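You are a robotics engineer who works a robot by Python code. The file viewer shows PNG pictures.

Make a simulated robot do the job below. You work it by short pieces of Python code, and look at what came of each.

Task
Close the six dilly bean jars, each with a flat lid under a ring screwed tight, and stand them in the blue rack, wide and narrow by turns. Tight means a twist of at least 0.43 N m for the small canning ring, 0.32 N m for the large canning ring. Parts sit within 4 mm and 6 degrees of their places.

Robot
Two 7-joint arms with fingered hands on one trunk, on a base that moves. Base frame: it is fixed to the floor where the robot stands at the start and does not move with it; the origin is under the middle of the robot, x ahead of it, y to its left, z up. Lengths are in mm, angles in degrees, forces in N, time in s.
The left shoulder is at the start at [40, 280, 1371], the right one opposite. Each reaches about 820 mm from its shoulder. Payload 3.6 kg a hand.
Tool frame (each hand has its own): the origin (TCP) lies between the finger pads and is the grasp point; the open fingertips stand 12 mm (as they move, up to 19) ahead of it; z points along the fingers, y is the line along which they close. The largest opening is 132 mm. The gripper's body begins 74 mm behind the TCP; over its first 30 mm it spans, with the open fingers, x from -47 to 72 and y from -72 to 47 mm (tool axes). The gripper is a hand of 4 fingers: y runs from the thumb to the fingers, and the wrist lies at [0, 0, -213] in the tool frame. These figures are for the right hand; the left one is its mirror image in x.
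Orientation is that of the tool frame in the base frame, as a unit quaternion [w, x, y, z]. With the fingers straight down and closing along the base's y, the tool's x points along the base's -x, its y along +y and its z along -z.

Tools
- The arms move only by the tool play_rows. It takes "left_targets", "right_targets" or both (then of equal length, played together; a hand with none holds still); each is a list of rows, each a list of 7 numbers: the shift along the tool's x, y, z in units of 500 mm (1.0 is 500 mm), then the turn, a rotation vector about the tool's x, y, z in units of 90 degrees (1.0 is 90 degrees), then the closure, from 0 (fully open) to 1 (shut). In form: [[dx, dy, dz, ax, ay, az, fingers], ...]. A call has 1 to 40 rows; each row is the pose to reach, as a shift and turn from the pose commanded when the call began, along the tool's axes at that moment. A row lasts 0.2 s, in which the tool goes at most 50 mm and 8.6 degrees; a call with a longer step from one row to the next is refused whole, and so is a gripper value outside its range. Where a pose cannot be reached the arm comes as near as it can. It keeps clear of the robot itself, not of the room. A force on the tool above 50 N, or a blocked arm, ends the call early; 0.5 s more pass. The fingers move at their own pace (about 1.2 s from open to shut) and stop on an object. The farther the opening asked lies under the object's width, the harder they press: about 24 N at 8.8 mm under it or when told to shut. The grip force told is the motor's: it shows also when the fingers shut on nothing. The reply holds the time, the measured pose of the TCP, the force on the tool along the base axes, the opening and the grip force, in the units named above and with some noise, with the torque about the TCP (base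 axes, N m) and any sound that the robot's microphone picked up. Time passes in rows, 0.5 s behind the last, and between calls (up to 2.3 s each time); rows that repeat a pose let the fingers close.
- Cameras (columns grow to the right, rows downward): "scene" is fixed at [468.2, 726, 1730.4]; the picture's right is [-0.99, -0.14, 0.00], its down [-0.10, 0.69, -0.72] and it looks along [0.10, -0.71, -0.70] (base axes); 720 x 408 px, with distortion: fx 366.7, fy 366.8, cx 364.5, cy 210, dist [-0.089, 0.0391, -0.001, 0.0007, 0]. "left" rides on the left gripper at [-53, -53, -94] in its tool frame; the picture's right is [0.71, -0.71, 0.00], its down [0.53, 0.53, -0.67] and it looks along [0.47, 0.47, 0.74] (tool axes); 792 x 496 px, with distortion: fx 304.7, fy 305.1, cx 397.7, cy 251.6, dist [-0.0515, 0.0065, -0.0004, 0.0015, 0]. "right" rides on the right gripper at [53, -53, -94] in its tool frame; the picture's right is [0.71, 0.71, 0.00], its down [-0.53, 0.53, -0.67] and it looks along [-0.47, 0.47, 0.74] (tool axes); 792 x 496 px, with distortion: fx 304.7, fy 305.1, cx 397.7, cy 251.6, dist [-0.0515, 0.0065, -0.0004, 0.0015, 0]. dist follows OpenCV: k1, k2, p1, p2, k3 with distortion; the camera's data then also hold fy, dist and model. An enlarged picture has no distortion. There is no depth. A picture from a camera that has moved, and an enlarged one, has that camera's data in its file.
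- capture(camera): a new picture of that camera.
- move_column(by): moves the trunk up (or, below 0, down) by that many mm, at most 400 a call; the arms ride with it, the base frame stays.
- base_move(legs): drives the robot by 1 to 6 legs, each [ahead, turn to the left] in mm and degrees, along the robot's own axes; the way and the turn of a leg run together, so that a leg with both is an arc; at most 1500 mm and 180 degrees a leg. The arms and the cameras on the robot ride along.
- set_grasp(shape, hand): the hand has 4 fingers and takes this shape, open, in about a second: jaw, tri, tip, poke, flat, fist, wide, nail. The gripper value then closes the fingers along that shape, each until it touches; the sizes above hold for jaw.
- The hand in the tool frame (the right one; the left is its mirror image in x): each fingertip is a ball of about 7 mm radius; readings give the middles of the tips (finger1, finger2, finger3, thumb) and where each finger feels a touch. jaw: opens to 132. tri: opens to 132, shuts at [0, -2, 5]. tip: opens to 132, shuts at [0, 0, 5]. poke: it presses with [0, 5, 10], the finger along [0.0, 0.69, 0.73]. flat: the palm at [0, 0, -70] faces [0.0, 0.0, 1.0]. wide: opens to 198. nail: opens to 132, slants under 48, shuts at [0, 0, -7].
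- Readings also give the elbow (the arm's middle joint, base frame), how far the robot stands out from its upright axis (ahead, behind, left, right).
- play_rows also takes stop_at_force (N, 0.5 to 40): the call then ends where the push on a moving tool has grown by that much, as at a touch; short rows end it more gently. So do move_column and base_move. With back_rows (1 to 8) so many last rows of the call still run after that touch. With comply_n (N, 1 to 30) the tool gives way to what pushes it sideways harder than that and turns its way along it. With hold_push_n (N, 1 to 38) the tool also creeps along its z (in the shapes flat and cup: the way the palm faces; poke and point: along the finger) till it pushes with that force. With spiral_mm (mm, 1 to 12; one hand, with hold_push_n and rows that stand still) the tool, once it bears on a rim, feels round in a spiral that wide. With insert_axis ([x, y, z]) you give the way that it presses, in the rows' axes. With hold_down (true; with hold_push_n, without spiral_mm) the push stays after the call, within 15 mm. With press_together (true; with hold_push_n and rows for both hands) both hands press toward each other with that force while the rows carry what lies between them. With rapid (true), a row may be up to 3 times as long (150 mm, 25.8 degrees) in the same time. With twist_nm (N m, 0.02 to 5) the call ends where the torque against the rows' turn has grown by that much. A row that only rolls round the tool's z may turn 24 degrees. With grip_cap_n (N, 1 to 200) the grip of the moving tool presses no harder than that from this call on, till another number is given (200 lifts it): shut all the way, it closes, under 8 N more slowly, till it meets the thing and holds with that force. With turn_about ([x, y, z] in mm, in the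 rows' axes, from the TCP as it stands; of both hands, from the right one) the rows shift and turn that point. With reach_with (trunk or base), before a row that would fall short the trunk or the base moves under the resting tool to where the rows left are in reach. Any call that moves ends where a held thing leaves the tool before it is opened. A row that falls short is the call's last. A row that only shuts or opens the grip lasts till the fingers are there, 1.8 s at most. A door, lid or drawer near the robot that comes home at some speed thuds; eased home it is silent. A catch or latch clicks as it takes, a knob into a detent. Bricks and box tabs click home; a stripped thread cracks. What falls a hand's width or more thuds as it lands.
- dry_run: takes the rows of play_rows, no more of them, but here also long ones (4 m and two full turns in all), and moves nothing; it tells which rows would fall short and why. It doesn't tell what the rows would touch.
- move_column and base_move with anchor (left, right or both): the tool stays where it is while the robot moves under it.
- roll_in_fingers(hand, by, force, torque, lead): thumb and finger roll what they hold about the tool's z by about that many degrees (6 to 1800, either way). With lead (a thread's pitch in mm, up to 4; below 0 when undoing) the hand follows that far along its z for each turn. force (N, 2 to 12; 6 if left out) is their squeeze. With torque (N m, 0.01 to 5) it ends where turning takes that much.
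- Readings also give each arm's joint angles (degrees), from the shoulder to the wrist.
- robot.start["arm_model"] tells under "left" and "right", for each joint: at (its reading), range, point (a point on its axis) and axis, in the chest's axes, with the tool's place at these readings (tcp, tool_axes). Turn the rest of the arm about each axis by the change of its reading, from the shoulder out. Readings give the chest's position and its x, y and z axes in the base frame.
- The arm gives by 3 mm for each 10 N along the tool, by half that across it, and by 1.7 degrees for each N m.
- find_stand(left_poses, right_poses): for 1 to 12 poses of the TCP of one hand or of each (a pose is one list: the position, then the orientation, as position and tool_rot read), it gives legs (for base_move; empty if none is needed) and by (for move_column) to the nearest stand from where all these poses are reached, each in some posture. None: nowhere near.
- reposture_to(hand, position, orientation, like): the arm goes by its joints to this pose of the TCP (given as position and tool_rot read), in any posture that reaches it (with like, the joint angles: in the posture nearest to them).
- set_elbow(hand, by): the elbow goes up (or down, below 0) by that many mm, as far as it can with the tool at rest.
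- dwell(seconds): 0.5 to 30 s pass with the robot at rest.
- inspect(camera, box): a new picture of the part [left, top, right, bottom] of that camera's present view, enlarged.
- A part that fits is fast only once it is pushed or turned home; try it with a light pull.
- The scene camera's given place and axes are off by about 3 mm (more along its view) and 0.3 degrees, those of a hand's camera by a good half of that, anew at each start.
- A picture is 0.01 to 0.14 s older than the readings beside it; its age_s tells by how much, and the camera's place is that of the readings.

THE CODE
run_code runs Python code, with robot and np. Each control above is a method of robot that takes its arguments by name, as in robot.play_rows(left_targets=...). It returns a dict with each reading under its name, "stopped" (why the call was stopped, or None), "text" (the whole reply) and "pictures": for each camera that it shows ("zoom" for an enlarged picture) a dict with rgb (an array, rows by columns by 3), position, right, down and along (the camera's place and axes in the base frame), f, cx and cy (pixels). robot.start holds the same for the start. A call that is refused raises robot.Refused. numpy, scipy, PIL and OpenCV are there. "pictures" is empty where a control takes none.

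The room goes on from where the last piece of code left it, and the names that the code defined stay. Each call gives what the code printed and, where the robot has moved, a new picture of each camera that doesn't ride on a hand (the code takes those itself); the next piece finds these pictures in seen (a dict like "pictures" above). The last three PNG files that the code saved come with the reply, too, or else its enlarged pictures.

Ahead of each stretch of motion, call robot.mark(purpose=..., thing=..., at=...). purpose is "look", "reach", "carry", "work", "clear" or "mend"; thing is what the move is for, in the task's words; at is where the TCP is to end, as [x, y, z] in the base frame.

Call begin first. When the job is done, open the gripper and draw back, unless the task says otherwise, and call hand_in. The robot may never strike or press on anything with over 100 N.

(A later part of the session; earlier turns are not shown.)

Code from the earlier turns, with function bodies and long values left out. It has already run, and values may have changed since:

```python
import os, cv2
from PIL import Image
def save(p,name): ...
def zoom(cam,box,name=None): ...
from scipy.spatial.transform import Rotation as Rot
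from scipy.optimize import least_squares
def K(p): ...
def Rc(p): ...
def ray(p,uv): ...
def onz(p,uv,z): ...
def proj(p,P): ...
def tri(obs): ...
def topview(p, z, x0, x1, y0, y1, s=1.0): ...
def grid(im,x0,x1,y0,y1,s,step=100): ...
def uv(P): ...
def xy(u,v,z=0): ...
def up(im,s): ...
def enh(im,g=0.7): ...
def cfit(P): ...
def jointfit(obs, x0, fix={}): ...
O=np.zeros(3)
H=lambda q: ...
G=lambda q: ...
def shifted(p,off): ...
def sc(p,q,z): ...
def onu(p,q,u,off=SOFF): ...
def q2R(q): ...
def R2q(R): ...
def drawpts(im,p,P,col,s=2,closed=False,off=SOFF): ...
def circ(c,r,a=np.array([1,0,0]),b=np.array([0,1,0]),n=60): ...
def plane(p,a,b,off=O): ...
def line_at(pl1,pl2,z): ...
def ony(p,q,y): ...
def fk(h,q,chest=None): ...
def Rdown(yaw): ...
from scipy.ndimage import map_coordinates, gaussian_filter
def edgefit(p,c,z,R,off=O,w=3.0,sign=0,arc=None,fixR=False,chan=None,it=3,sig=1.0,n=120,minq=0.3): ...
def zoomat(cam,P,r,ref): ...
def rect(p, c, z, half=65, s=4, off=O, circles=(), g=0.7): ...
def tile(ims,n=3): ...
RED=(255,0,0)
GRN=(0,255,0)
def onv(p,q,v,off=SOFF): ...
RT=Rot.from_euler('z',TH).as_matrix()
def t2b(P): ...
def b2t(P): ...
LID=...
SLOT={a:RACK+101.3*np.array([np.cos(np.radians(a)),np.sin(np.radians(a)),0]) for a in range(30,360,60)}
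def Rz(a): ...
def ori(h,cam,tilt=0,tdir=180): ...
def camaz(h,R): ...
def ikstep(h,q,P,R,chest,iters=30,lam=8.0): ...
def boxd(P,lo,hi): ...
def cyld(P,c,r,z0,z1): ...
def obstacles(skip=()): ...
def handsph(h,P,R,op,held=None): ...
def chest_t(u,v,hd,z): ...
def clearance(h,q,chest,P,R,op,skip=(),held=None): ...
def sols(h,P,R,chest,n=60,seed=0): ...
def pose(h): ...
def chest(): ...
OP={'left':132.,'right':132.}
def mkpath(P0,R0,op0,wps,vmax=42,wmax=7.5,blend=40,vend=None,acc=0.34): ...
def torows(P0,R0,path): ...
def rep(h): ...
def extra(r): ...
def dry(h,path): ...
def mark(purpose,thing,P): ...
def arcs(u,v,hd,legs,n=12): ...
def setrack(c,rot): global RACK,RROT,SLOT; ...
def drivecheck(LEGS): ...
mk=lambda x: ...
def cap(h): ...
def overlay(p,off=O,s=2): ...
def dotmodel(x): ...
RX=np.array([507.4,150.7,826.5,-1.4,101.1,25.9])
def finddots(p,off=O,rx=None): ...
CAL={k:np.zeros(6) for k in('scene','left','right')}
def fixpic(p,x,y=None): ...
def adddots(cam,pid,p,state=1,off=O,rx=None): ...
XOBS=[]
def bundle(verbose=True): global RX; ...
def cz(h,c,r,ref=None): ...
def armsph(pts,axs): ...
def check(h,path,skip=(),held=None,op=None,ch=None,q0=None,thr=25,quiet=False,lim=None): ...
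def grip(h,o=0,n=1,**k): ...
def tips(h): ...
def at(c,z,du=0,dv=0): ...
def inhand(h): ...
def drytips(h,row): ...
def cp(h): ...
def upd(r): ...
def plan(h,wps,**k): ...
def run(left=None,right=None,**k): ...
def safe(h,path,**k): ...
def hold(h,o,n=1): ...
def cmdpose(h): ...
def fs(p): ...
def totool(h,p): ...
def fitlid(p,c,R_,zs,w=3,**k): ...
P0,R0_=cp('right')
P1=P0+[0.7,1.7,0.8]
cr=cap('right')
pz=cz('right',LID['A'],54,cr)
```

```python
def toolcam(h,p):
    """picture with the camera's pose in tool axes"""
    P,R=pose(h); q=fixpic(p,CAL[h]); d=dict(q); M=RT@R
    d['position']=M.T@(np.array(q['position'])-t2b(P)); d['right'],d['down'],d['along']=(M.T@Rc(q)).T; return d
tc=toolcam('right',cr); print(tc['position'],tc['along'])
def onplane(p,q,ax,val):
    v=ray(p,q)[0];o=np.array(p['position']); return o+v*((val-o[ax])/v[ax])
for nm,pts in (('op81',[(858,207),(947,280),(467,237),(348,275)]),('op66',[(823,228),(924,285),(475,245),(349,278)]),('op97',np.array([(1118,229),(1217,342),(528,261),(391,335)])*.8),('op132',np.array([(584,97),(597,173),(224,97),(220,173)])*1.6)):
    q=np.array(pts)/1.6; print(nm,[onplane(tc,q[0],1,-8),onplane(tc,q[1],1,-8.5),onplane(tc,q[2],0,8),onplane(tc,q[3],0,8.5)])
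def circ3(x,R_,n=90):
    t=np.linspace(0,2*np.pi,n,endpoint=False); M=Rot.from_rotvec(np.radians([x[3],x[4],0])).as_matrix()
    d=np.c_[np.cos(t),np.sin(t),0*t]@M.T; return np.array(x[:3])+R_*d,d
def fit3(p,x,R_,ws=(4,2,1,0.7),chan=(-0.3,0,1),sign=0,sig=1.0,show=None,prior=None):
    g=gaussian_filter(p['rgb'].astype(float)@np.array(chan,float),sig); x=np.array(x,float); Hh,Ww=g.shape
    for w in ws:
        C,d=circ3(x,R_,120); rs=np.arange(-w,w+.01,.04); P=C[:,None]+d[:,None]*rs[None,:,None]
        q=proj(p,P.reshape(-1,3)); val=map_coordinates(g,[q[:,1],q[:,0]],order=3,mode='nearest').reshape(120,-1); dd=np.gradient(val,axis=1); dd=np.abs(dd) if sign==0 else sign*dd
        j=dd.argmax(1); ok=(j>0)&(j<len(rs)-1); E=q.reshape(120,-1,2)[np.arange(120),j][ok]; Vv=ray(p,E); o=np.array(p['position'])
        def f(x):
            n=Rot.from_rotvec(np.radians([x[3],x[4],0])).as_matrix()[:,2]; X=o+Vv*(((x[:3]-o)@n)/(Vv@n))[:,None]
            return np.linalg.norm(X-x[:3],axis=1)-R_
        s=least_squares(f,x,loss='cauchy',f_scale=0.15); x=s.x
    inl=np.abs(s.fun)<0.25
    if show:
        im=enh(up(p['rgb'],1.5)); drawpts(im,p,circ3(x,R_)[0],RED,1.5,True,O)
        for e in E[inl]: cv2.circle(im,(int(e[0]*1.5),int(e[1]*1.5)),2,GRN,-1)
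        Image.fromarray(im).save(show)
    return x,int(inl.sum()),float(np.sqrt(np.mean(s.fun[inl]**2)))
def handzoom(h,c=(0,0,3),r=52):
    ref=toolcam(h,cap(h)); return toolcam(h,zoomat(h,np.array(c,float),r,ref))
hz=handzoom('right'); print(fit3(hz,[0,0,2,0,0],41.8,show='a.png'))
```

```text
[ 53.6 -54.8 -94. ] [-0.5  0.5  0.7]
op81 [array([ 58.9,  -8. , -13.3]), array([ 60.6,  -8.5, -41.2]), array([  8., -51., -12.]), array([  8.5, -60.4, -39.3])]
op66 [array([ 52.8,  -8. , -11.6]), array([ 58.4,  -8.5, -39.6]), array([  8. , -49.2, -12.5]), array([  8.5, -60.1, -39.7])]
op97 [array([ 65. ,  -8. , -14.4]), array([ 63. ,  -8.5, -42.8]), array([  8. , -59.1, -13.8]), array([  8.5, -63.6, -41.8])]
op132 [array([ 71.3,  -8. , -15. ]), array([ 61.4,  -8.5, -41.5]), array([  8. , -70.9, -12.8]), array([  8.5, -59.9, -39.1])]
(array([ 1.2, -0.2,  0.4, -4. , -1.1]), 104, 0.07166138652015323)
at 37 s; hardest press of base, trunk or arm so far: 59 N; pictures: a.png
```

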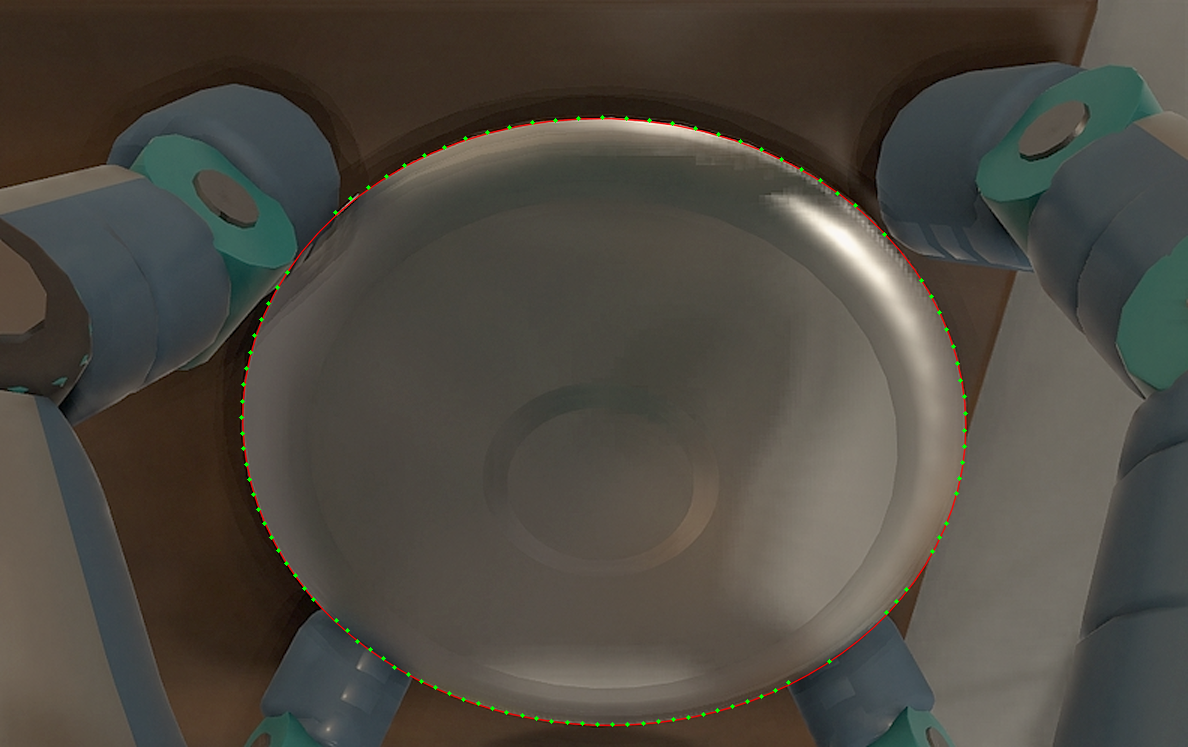

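```python
P0,R0_=cp('right'); Rr=ori('right',180); mark('carry','flat lid',at(SLOT[90],950))
r=run(right=[(P0,Rr,77)]+[(P0+[0,0,z],Rr,77) for z in (4,11,20,28)],grip_cap_n=5); tips('right')
hz=handzoom('right'); print(fit3(hz,[1,1,-2,-6,0],41.8,ws=(6,4,2,1,.7),show='a.png'))
```

```text
right t=38.8 P [450.8 -87.  870.8] cam 180.0 z-lean [-0.1  0.1] F [-0.   0.1  0.9] M [ 0.   -0.03 -0.02] w 68.8 g 0.1 q [  63.   65. -123.  117.   43.  -40.   43.] E [ 425. -257. 1318.] | stop: None
   cmd [450.5 -86.7 870. ] cam 180.0
  extra: {'right_touch': [None, None, None, [0.6, -35.5, 3.1]]}
  tips [[40.7, -0.1, 4.9], [0.2, 40.0, 5.3], [-40.8, -0.6, 4.5], [-0.4, -40.4, 4.7]] centre [-0.1 -0.2] R-7 33.5 world [450.7 -87.2 870.8]
(array([-3.8,  5.3,  1.2, -4.6,  1.9]), 46, 0.11503987924985483)
at 39 s; hardest press of base, trunk or arm so far: 59 N; pictures: scene, a.png
```

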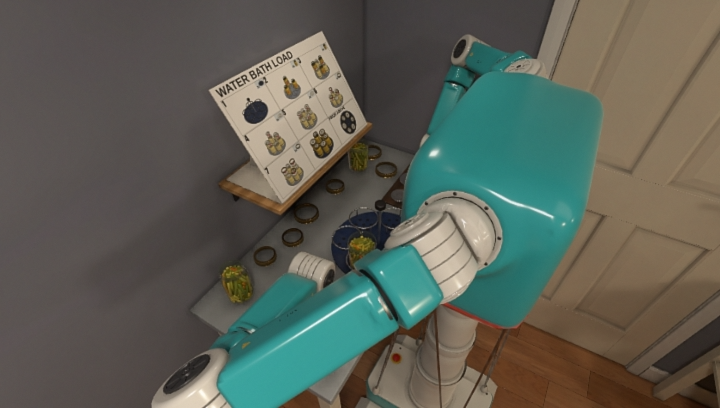

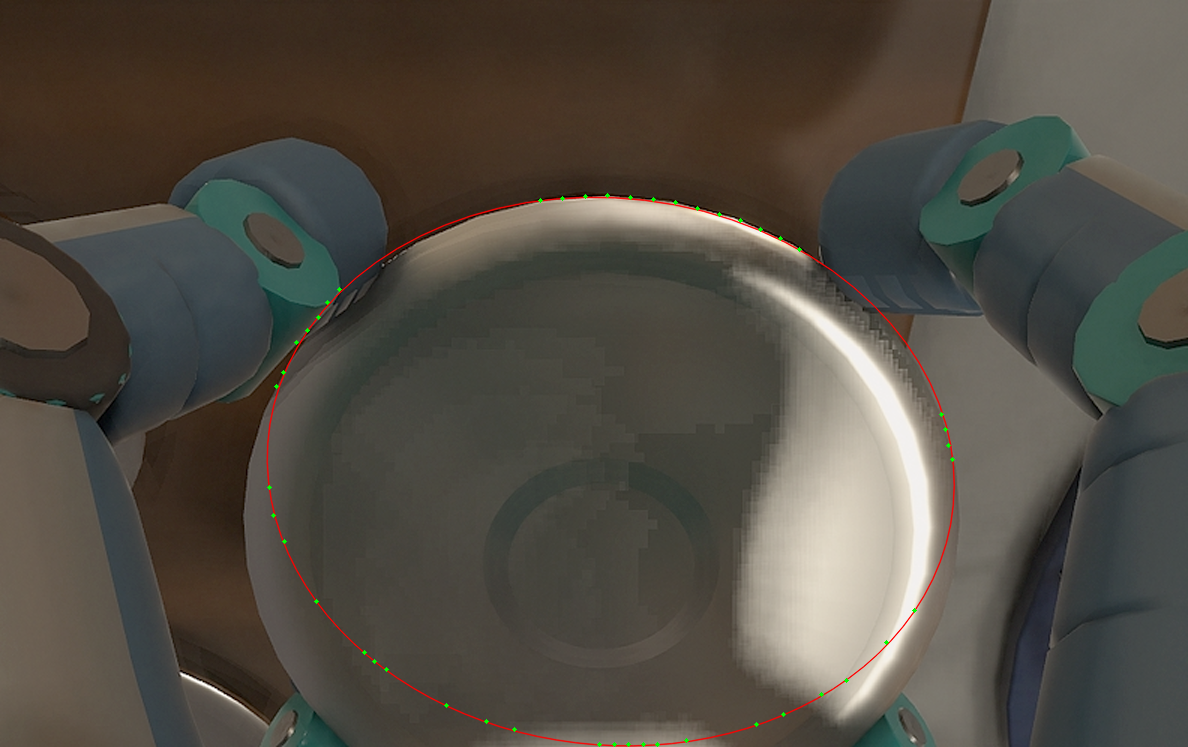

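```python
hz=handzoom('right',(0,0,-6),60)
best=[]
for x0 in ([0,4,-6,-12,-6],[-1,5,-8,-16,-4],[0,4,-7,-14,-8],[-2,4,-9,-15,-10]):
    f=fit3(hz,x0,41.8,ws=(6,4,2,1,.7)); print(f); best.append(f)
f=max(best,key=lambda f:f[1]); fit3(hz,f[0],41.8,ws=(1,),show='a.png')
cr=cap('right'); Image.fromarray(enh(up(cr['rgb'],1.6))).save('b.png')
```

```text
(array([ -5.3,   5.4,  -2.7, -10.6, -15.3]), 74, 0.1106236350873618)
(array([ -3.5,   4.7,  -6.5, -11.2, -11. ]), 90, 0.0665790008715122)
(array([ -3.5,   4.7,  -6.5, -11.2, -11. ]), 90, 0.06874705546718159)
(array([ -3.5,   4.7,  -6.5, -11.2, -11. ]), 90, 0.06919596868959409)
at 39 s; hardest press of base, trunk or arm so far: 59 N; pictures: a.png, b.png
```

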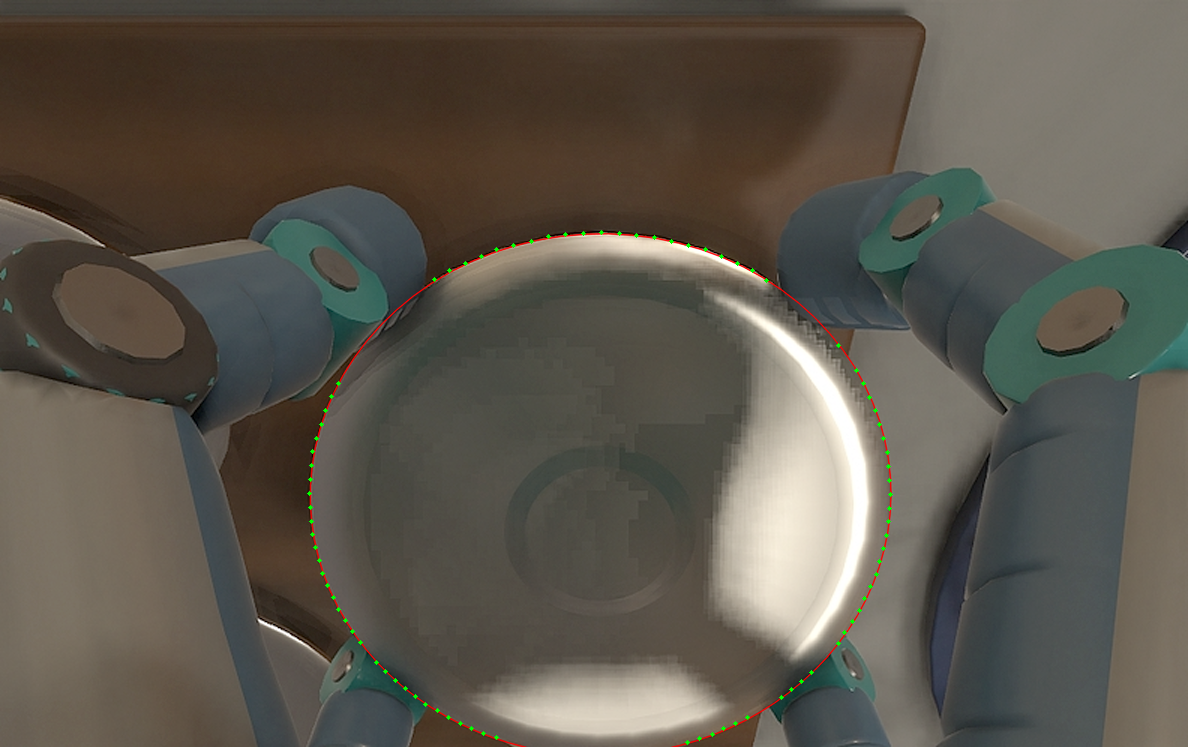

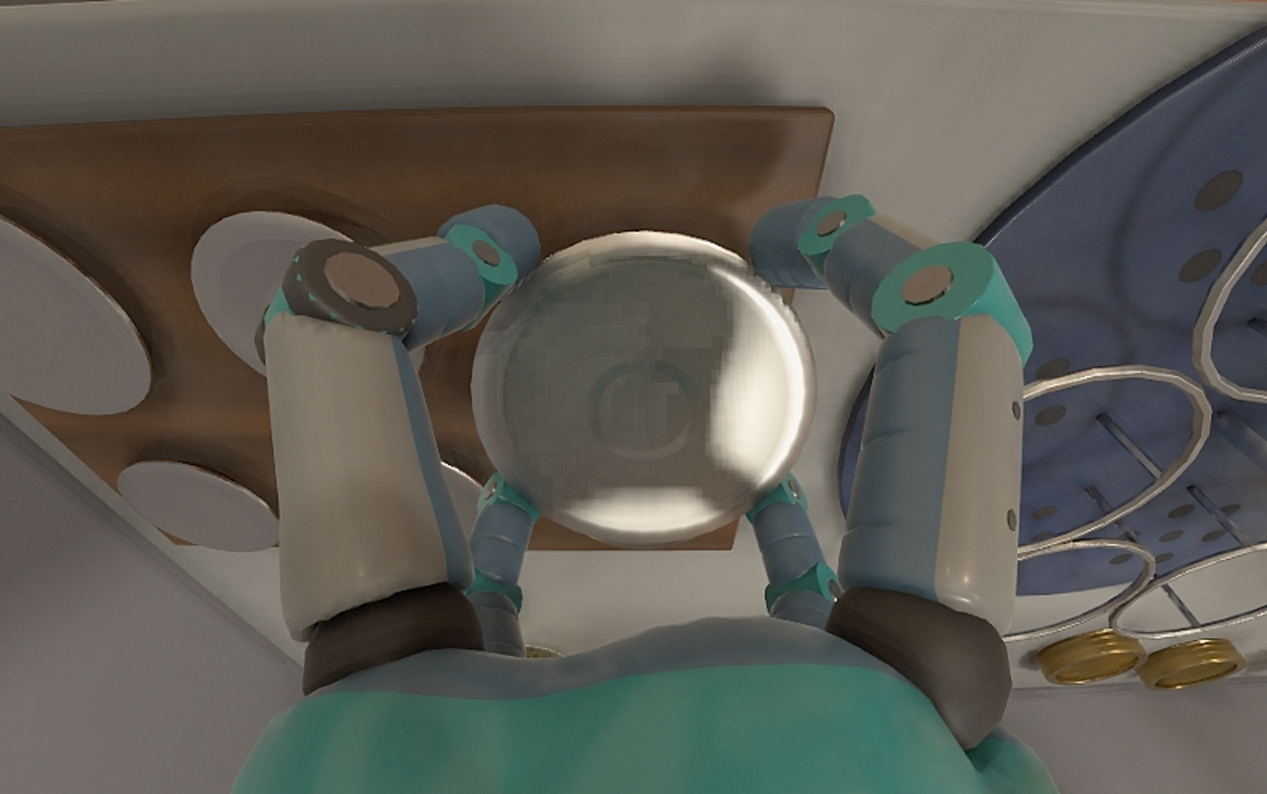

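```python
P0,R0_=cp('right'); mark('mend','flat lid',at(P0,847))
r=run(right=[(at(P0,z),Rr,77) for z in (863,854,848,847)]+[(at(P0,847),Rr,80.2)]); tips('right')
def lidpose(h,R_,inits=None,show='a.png'):
    hz=handzoom(h,(0,0,-2),R_+16); best=[]
    for x0 in inits or ([0,0,3,0,0],[0,2,-1,-6,-3],[-3,4,-6,-11,-11],[0,0,7,0,0]):
        try: best.append(fit3(hz,x0,R_,ws=(5,3,1.5,1,.7)))
        except Exception as e: pass
    f=max(best,key=lambda f:f[1]); fit3(hz,f[0],R_,ws=(1,),show=show); print('  in hand',f[0],f[1],'%.2f'%f[2]); return f[0]
x=lidpose('right',41.8)
```

```text
right t=39.6 P [451.4 -87.2 870.2] cam 180.0 z-lean [0.  0.2] F [ 0.5 -0.  -0.8] M [-0.    0.01  0.03] w 76.3 g 0.1 q [  63.   65. -122.  117.   43.  -40.   43.] E [ 427. -254. 1320.] | stop: stopped in row 2 (right hand): the held thing left the tool; the commanded pose is now the measured one
   cmd [450.8 -86.9 869. ] cam 180.0
  extra: {'stopped in row 2 (right hand)': 'the held thing left the tool; the commanded pose is now the measured one'}
  tips [[44.8, -0.7, 4.9], [1.0, 45.1, 4.7], [-44.1, 0.3, 5.0], [-0.2, -45.2, 4.6]] centre [ 0.4 -0. ] R-7 37.8 world [451.1 -87.  870.2]
  in hand [-1.8  1.7  0.2 -7.8 -8.1] 47 0.14
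at 40 s; hardest press of base, trunk or arm so far: 59 N; pictures: scene, a.png
```

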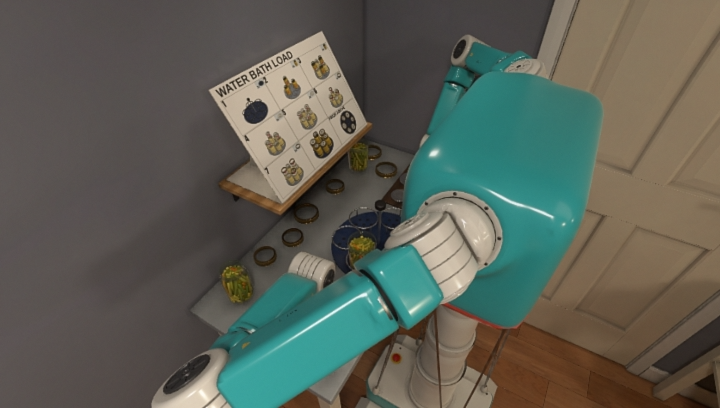

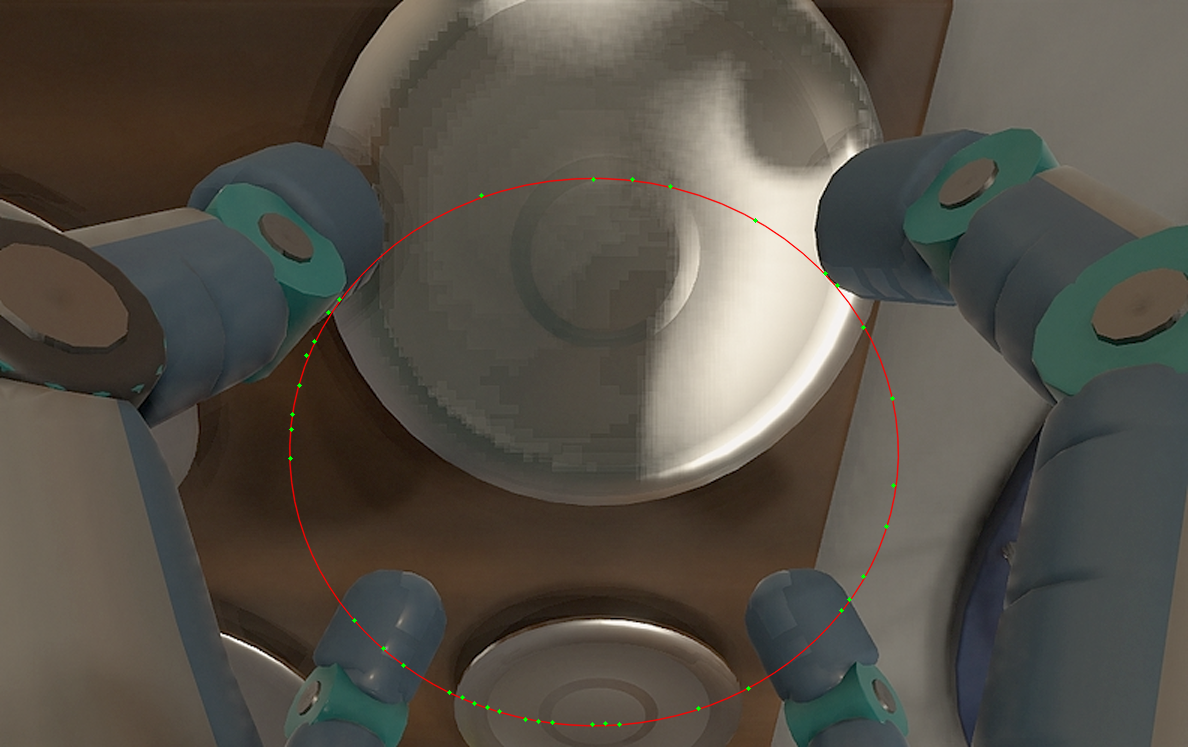

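```python
OP['right']=77.
cr=cap('right'); Image.fromarray(overlay(fixpic(cr,CAL['right']))).save('b.png')
pz=fixpic(zoom('right',[270,20,530,260]),CAL['right']); best=[]
for du in (-15,-22,-30):
  for tl in (0,-12,-18):
    c=t2b([451+du,-87,836]); ax=t2b([0,tl,0])
    try: best.append(fit3(pz,[*c,ax[0],ax[1]],41.8,ws=(8,5,3,1.5,1,.7)))
    except Exception as e: pass
best.sort(key=lambda f:-f[1])
for f in best[:4]: print(b2t(f[0][:3]),b2t([f[0][3],f[0][4],0]),f[1:])
fit3(pz,best[0][0],41.8,ws=(1,),show='a.png')
```

```text
[432.2 -85.4 840.5] [ -1.7 -10.7   0. ] (105, 0.048425151705316256)
[432.3 -85.1 837.6] [ -9.3 -12.6   0. ] (74, 0.11353923192864451)
[432.3 -85.1 837.6] [ -9.2 -12.5   0. ] (74, 0.11244941232954254)
[432.3 -85.1 837.6] [ -9.3 -12.6   0. ] (74, 0.1132880385652429)
at 40 s; hardest press of base, trunk or arm so far: 59 N; pictures: b.png, a.png
```

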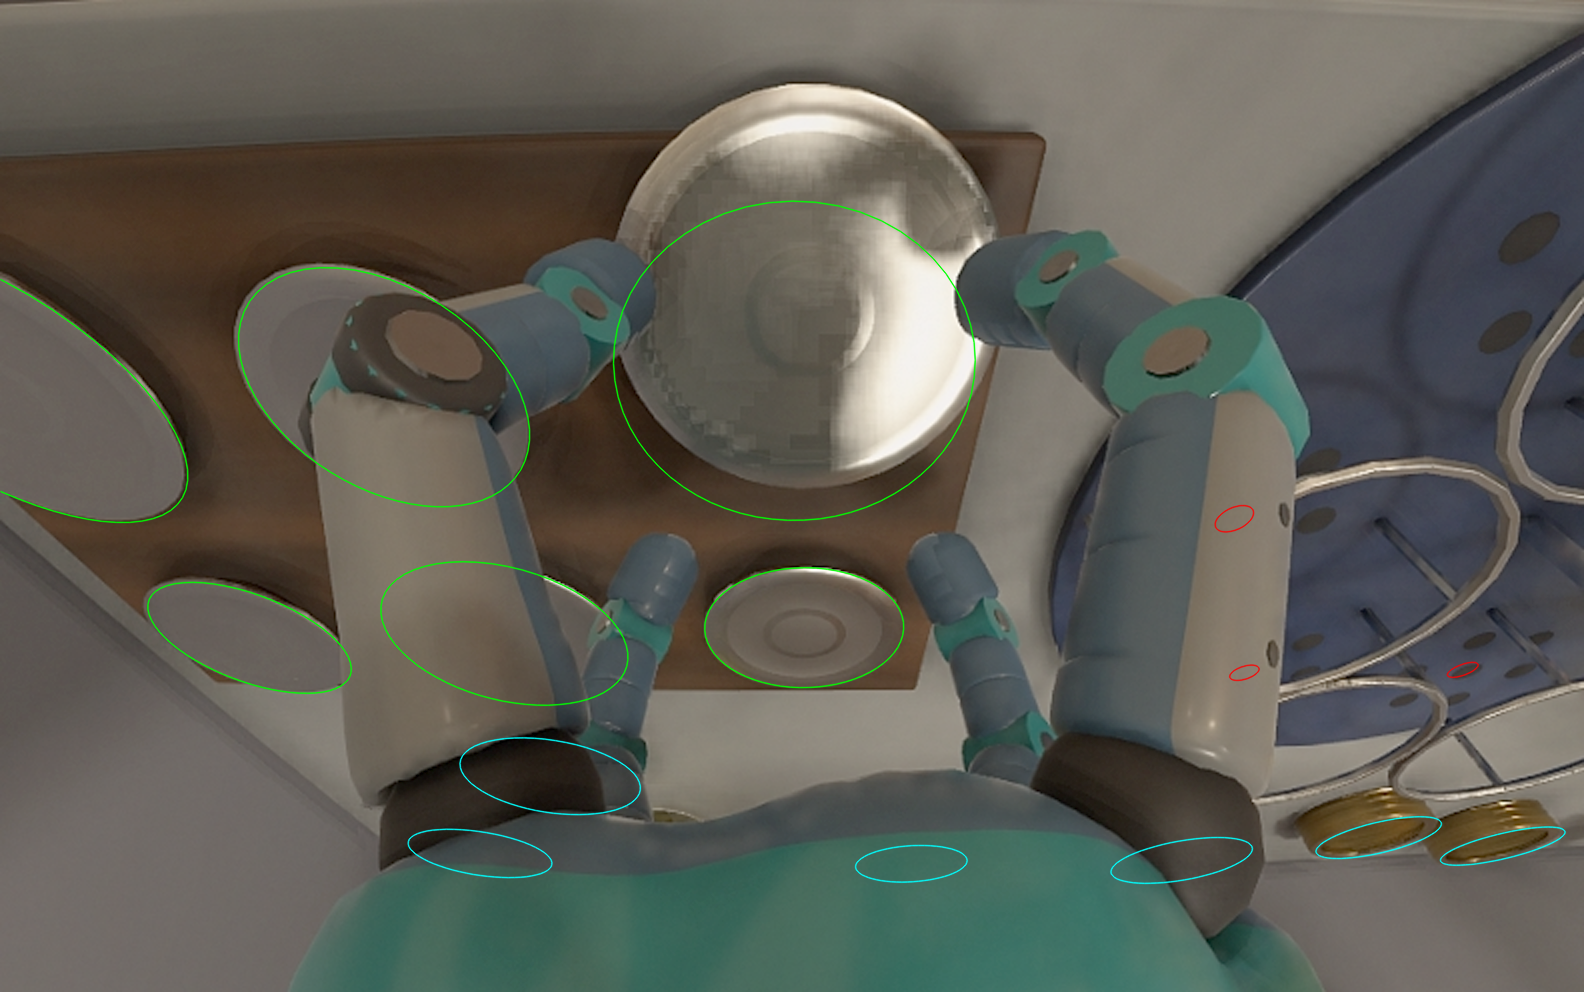

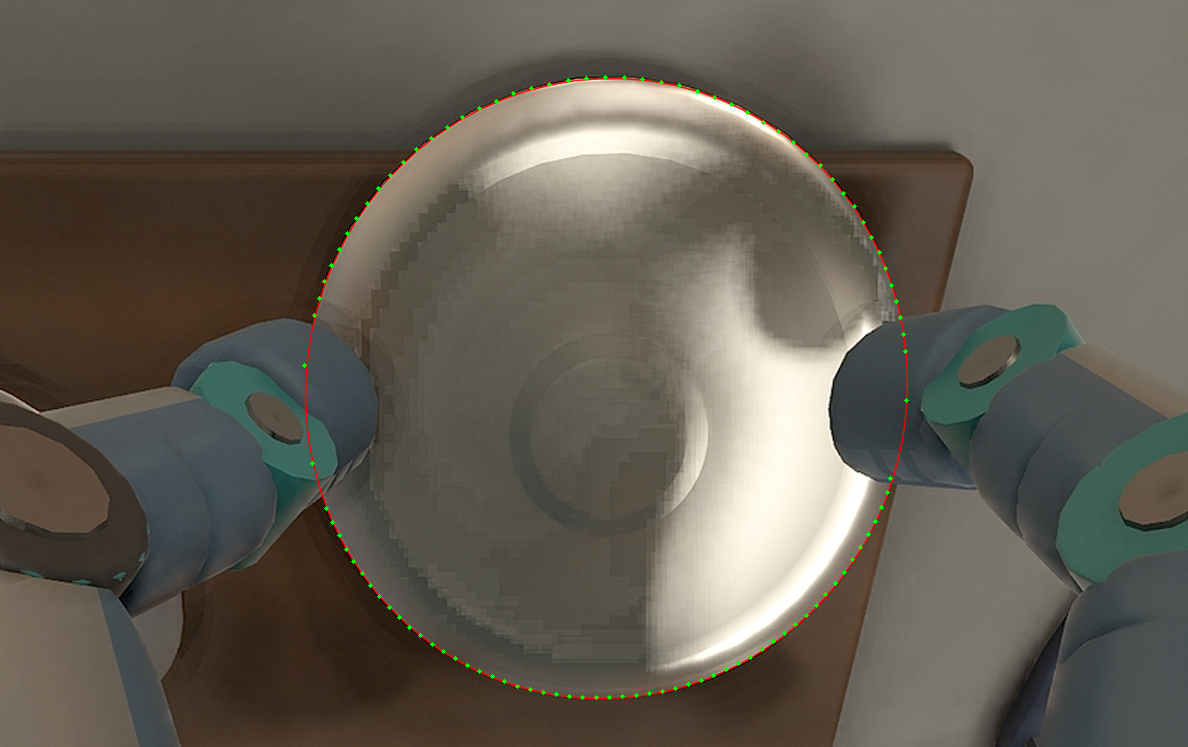

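```python
a=zoom('right',[60,270,190,352]); b=zoom('right',[340,268,470,350])
Image.fromarray(enh(up(a['rgb'],1.6),0.45)).save('a.png');Image.fromarray(enh(up(b['rgb'],1.6),0.45)).save('b.png')
print(b2t(a['position']))
```

```text
[376.3 -87.1 962.7]
at 40 s; hardest press of base, trunk or arm so far: 59 N; pictures: a.png, b.png
```

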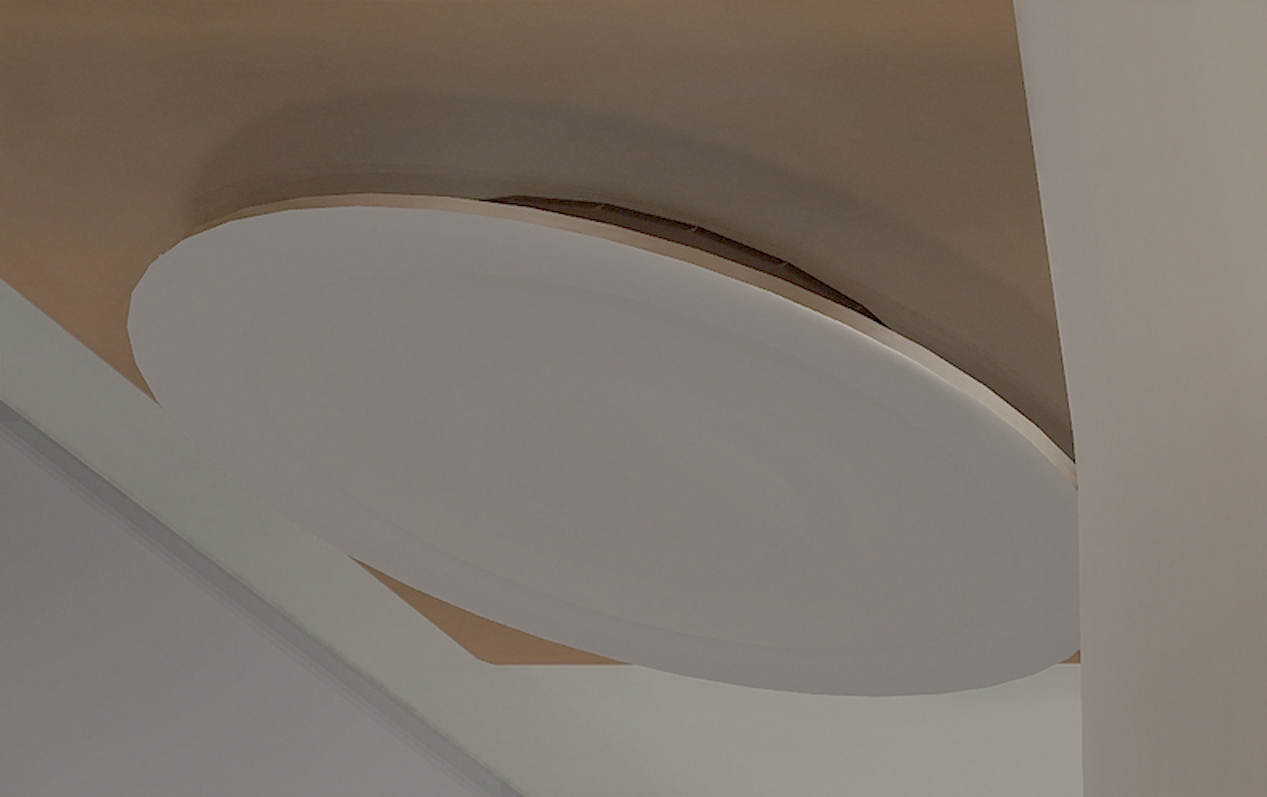

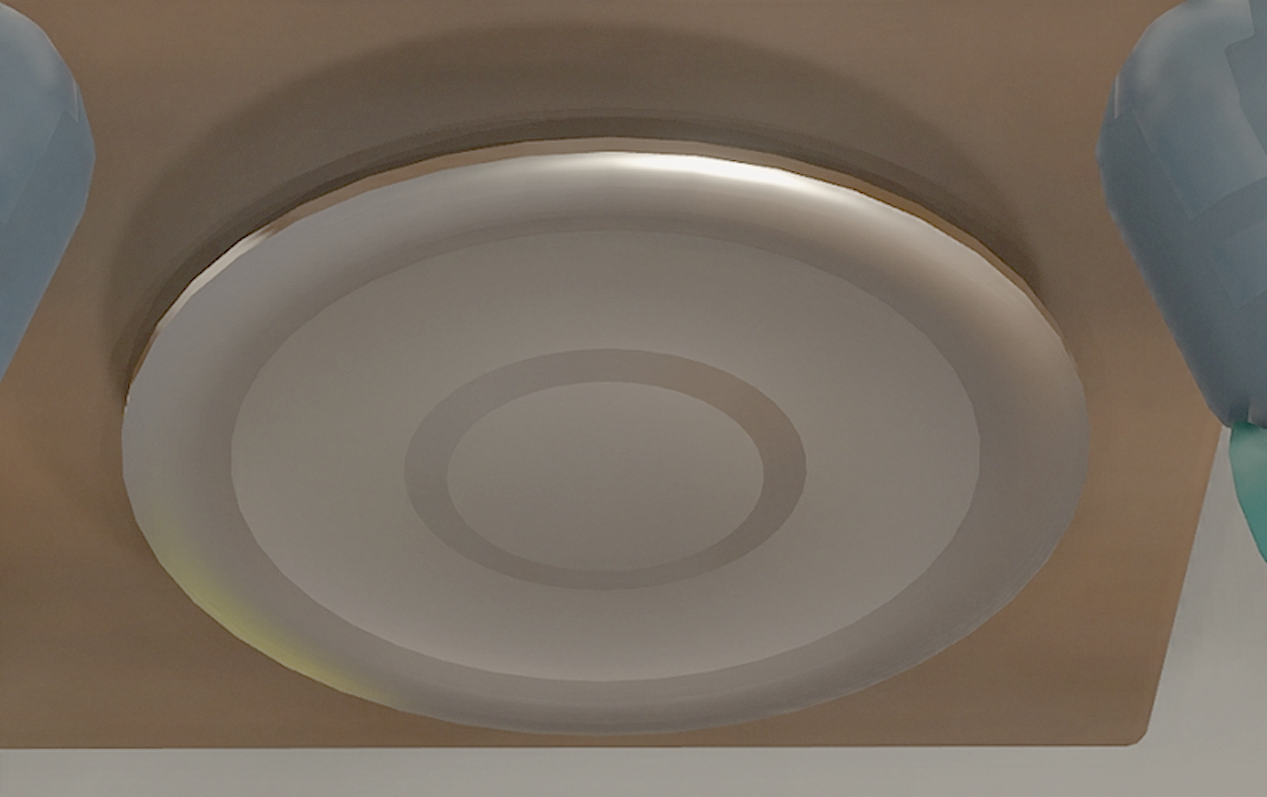

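```python
XOBS.append(lambda cal:np.array([(cal['right'][0]+150*np.radians(cal['right'][4])+2.2)/0.3,(cal['right'][0]+52*np.radians(cal['right'][4])+2.0)/0.3,(cal['left'][0]+150*np.radians(cal['left'][4])-0.9)/0.3,(cal['left'][0]+52*np.radians(cal['left'][4])-0.55)/0.3]))
bundle(); setrack(RX[:2],RX[3])
MOUNT={}
for h,s in (('right',1),('left',-1)):
    al=np.array([-s*.4737,.4737,.7425]); rt=np.array([.7071,s*.7071,0]); dn=np.cross(al,rt)
    MOUNT[h]=dict(position=np.array([53.*s,-53,-94]),right=rt,down=dn,along=al); print(h,dn)
def toolcam(h,p):
    d=dict(p); d.update(MOUNT[h]); return fixpic(d,CAL[h])
for h in ('left','right'):
    p=cap(h); P,R=pose(h); M=RT@R; 
    with np.printoptions(precision=3): print(M.T@(p['position']-t2b(P)),(M.T@Rc(p)).T.round(3).tolist())
pz=fixpic(zoom('right',[270,20,530,260]),CAL['right']); f=fit3(pz,best[0][0],41.8,ws=(3,1.5,1,.7)); print(b2t(f[0][:3]),b2t([f[0][3],f[0][4],0]),f[1:])
cA=b2t(f[0][:3]); nA=b2t(Rot.from_rotvec(np.radians([f[0][3],f[0][4],0])).as_matrix()[:,2]); tl=np.degrees(np.arccos(nA[2])); td=np.degrees(np.arctan2(nA[1],nA[0])); print(tl,td)
Rr=ori('right',225,tl,td); LID['A']=cA
p=safe('right',plan('right',[(cA+nA*26,Rr,98,8),(cA+nA*7,Rr,98)],vmax=20),skip=('lidA','table'),lim={'lidB':3,'lidC':3})
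mark('mend','flat lid',p[-1][0]); run(right=p); tips('right'); x=lidpose('right',41.8,inits=([0,0,7,0,0],[0,0,6,2,2],[0,0,8,-2,-2]))
```

```text
{'scene': array([ 3.55, -1.35, -2.18,  0.04,  0.  ,  0.02]), 'left': array([ 0.79,  0.3 ,  1.14, -0.08, -0.11, -0.01]), 'right': array([-2.09, -0.65, -0.56, -0.06,  0.02,  0.09])} {0: array([560.84, 193.2 , 827.74,  -0.06, 101.24,  26.07]), 1: array([507.99, 150.52, 827.74,  -1.31, 101.24,  26.07])} rms 0.33
{'L3': array([-0.08,  0.02, -0.05,  0.01,  0.02,  0.  ]), 'R0': array([-0.04,  0.11, -0.04,  0.03,  0.05, -0.05]), 'R1': array([-0.09, -0.05,  0.04,  0.05, -0.02,  0.04]), 'R2': array([-0.01, -0.05, -0.03, -0.03,  0.01,  0.01])}
right [-0.5  0.5 -0.7]
left [ 0.5  0.5 -0.7]
[-53.475 -53.652 -93.31 ] [[0.708, -0.706, 0.0], [0.526, 0.527, -0.667], [0.471, 0.473, 0.745]]
[ 53.304 -52.843 -92.56 ] [[0.707, 0.707, 0.003], [-0.526, 0.528, -0.667], [-0.474, 0.47, 0.745]]
[432.1 -86.3 840.4] [ -1.7 -10.7   0. ] (108, 0.05526160198934541)
10.856823050560683 170.98648057242195
 plan right 10 rows; q [  60.   60. -130.  119.   11.  -46.   27.] elbow [ 428. -245. 1291.] {'lidB': (20, 'finger', 9), 'lidC': (8, 'finger', 9)} ok []
right t=42.0 P [430.7 -85.7 848.1] cam -134.5 z-lean [10.5 -1.5] F [ 0.4  0.3 -0.1] M [ 0.04 -0.01 -0.02] w 96.0 g 0.2 q [  55.   63. -124.  120.   14.  -48.   20.] E [ 409. -258. 1286.] | stop: None
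   cmd [430.8 -86.1 847.4] cam -134.5
  tips [[55.6, -0.9, 5.0], [-0.3, 55.0, 5.1], [-55.0, 0.1, 5.5], [0.2, -54.6, 5.1]] centre [0.3 0.2] R-7 48.1 world [430.4 -85.5 848. ]
  in hand [-1.1 -0.7  6.6 -0.7  6.2] 105 0.07
at 42 s; hardest press of base, trunk or arm so far: 59 N; pictures: scene, a.png
```

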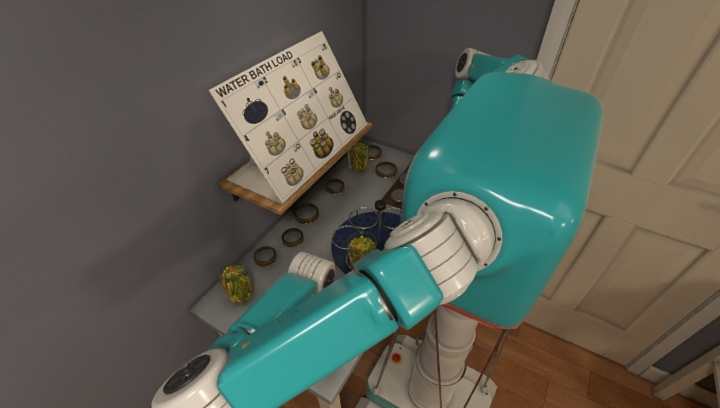

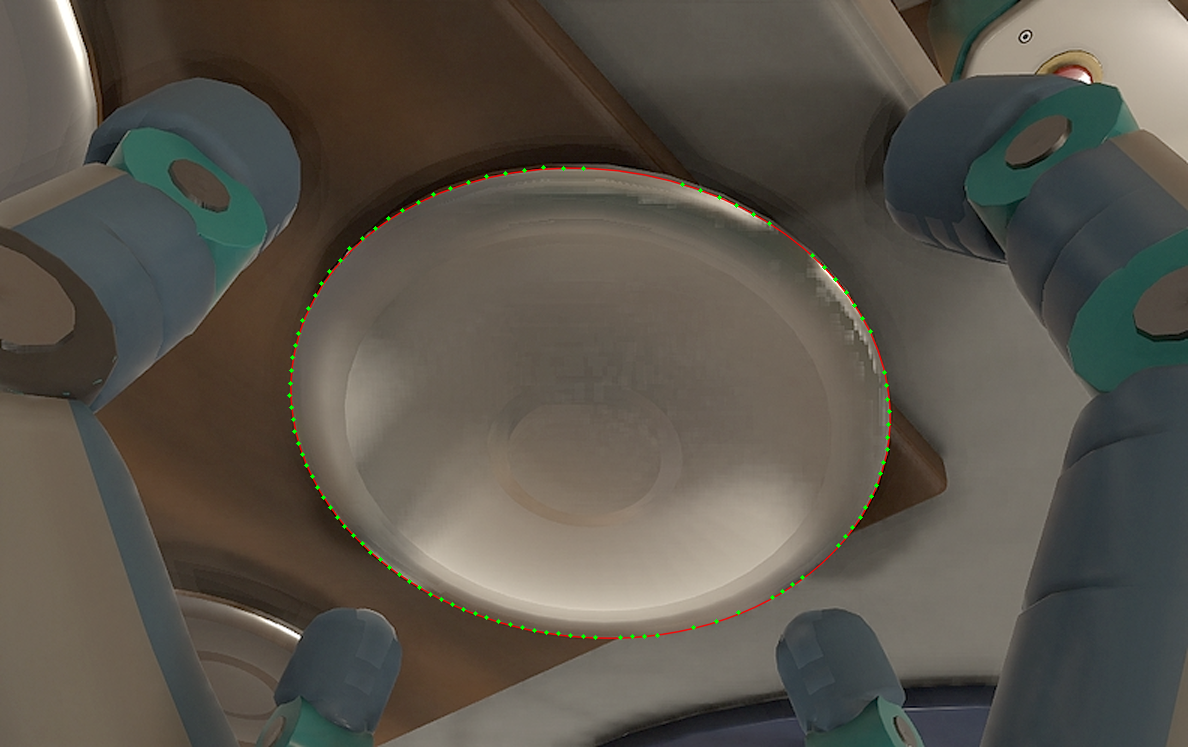

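```python
pz2=fixpic(zoom('right',[270,100,530,330]),CAL['right'])
P,R=pose('right'); c=t2b(P+R@x[:3]); 
f2=fit3(pz2,[*c,*t2b([-1,-4.5,0])[:2]],41.8,ws=(3,1.5,1,.7),show='a.png'); print(b2t(f2[0][:3]),b2t([f2[0][3],f2[0][4],0]),f2[1:])
im=enh(up(pz['rgb'],1.5)); drawpts(im,pz,circ3(f2[0],41.8)[0],RED,1.5,True,O); Image.fromarray(im).save('b.png')
im=enh(up(pz2['rgb'],1.5),0.5); drawpts(im,pz2,circ3(f[0],41.8)[0],RED,1.5,True,O); Image.fromarray(im).save('c.png')
print(pz2['age_s'])
```

```text
[433.7 -86.6 839.9] [-1.  -4.2  0. ] (104, 0.06240066636721384)
0.046
at 42 s; hardest press of base, trunk or arm so far: 59 N; pictures: a.png, b.png, c.png
```

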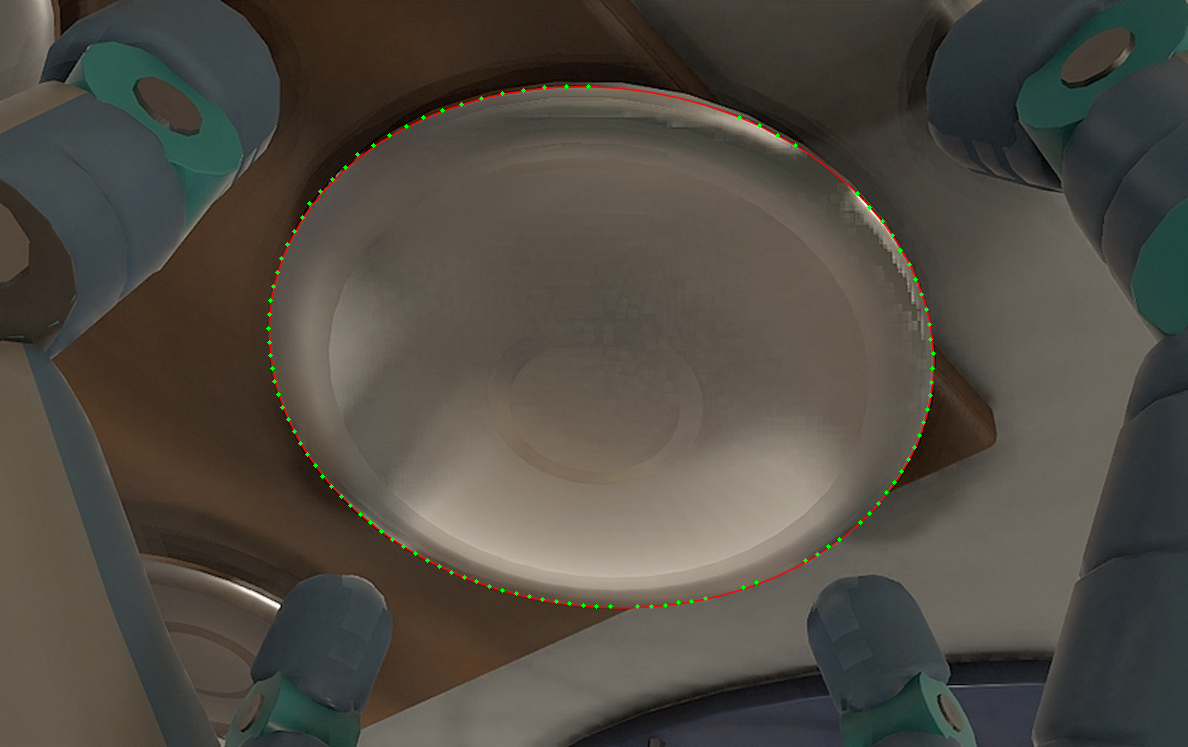

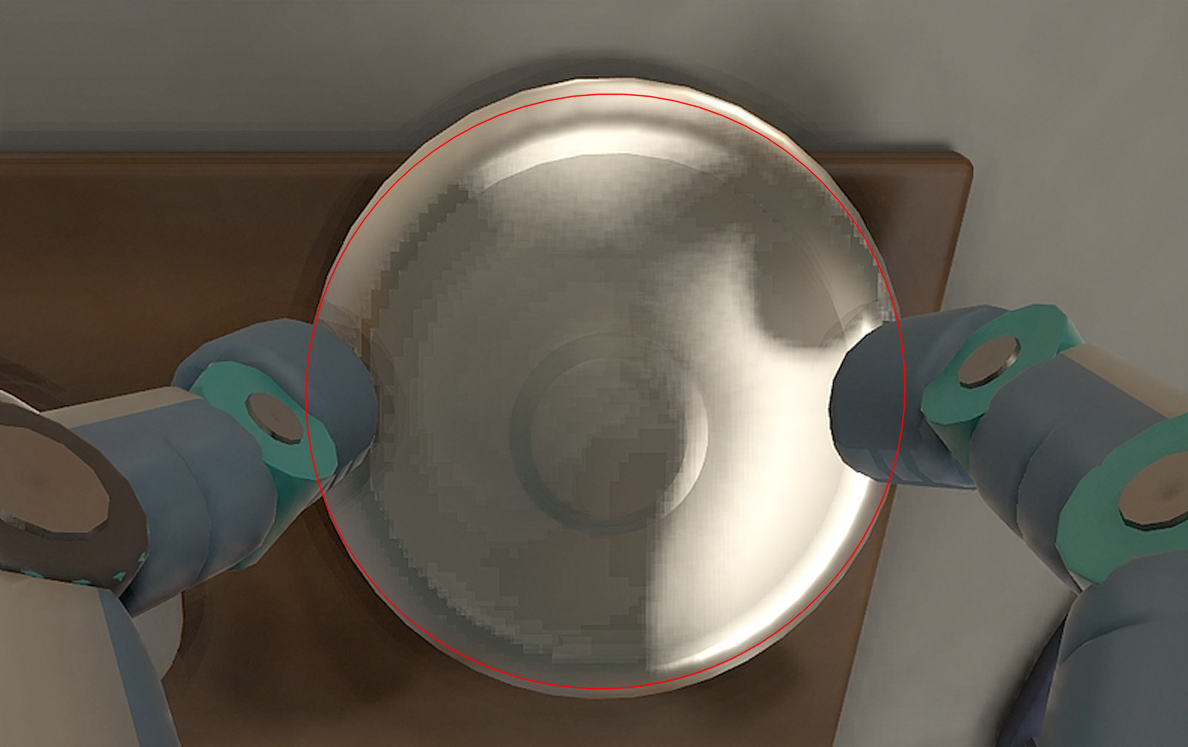

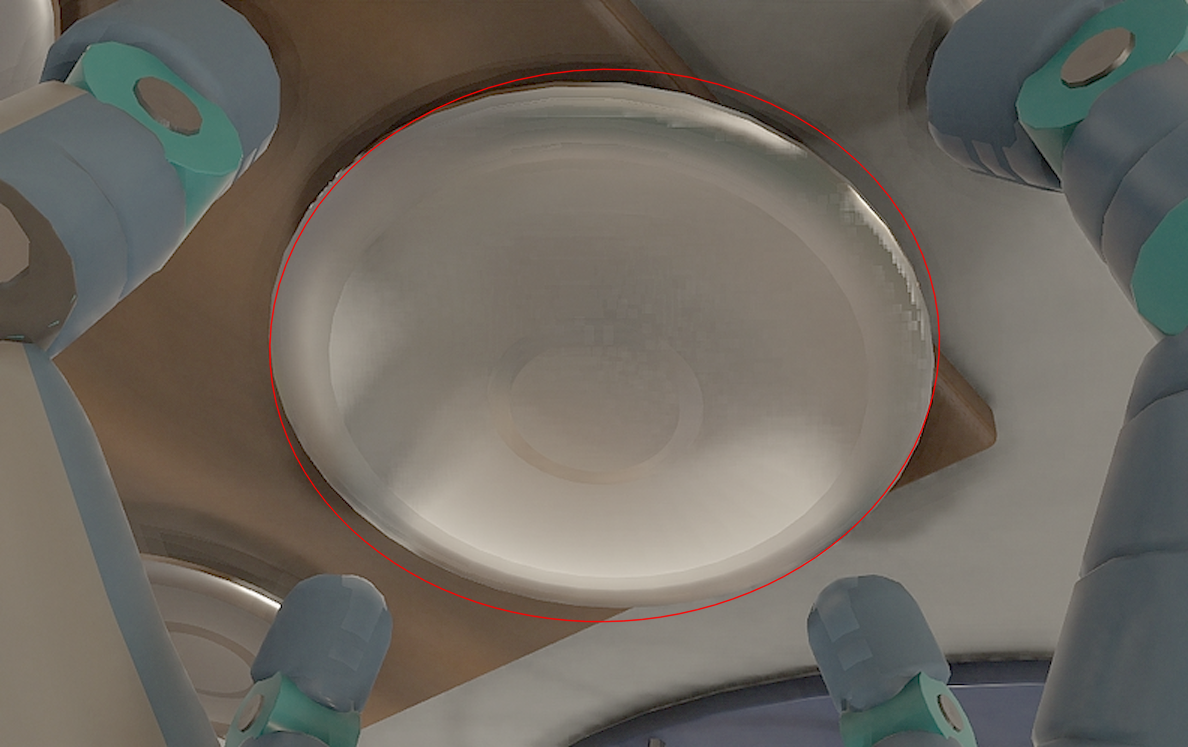

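```python
def align(h,x,zt=4.7):
    """pose that puts the measured circle x level at tool z = zt"""
    P0,R0_=cp(h); R=R0_@Rot.from_rotvec(np.radians([x[3],x[4],0])).as_matrix(); return P0+R0_@x[:3]-R[:,2]*zt,R
P1,R1_=align('right',x,5.5); print(P1,np.degrees(R1_[:2,2]))
p=safe('right',plan('right',[(P1,R1_,98)],wmax=4),skip=('lidA','table'),lim={'lidB':3,'lidC':3})
mark('mend','flat lid',P1); run(right=p); x=lidpose('right',41.8,inits=([0,0,5,0,0],[0,0,6,3,3],[0,0,5,-3,-3],[0,0,5,0,-6]))
```

```text
[432.6 -86.8 846.6] [ 4.5 -1. ]
 plan right 4 rows; q [  60.   61. -127.  117.   26.  -42.   15.] elbow [ 428. -248. 1296.] {'lidB': (16, 'finger', 3), 'lidC': (7, 'finger', 3)} ok []
right t=43.3 P [433.8 -87.1 846.9] cam -134.9 z-lean [ 4.5 -0.9] F [-0.1  0.1 -0.5] M [-0.01  0.02  0.02] w 96.0 g 0.1 q [  60.   62. -127.  117.   25.  -42.   14.] E [ 427. -247. 1298.] | stop: None
   cmd [432.7 -86.7 846.4] cam -134.9
  in hand [ 0.4  0.3  6.  -0.3  0.5] 103 0.07
at 44 s; hardest press of base, trunk or arm so far: 59 N; pictures: scene, a.png
```

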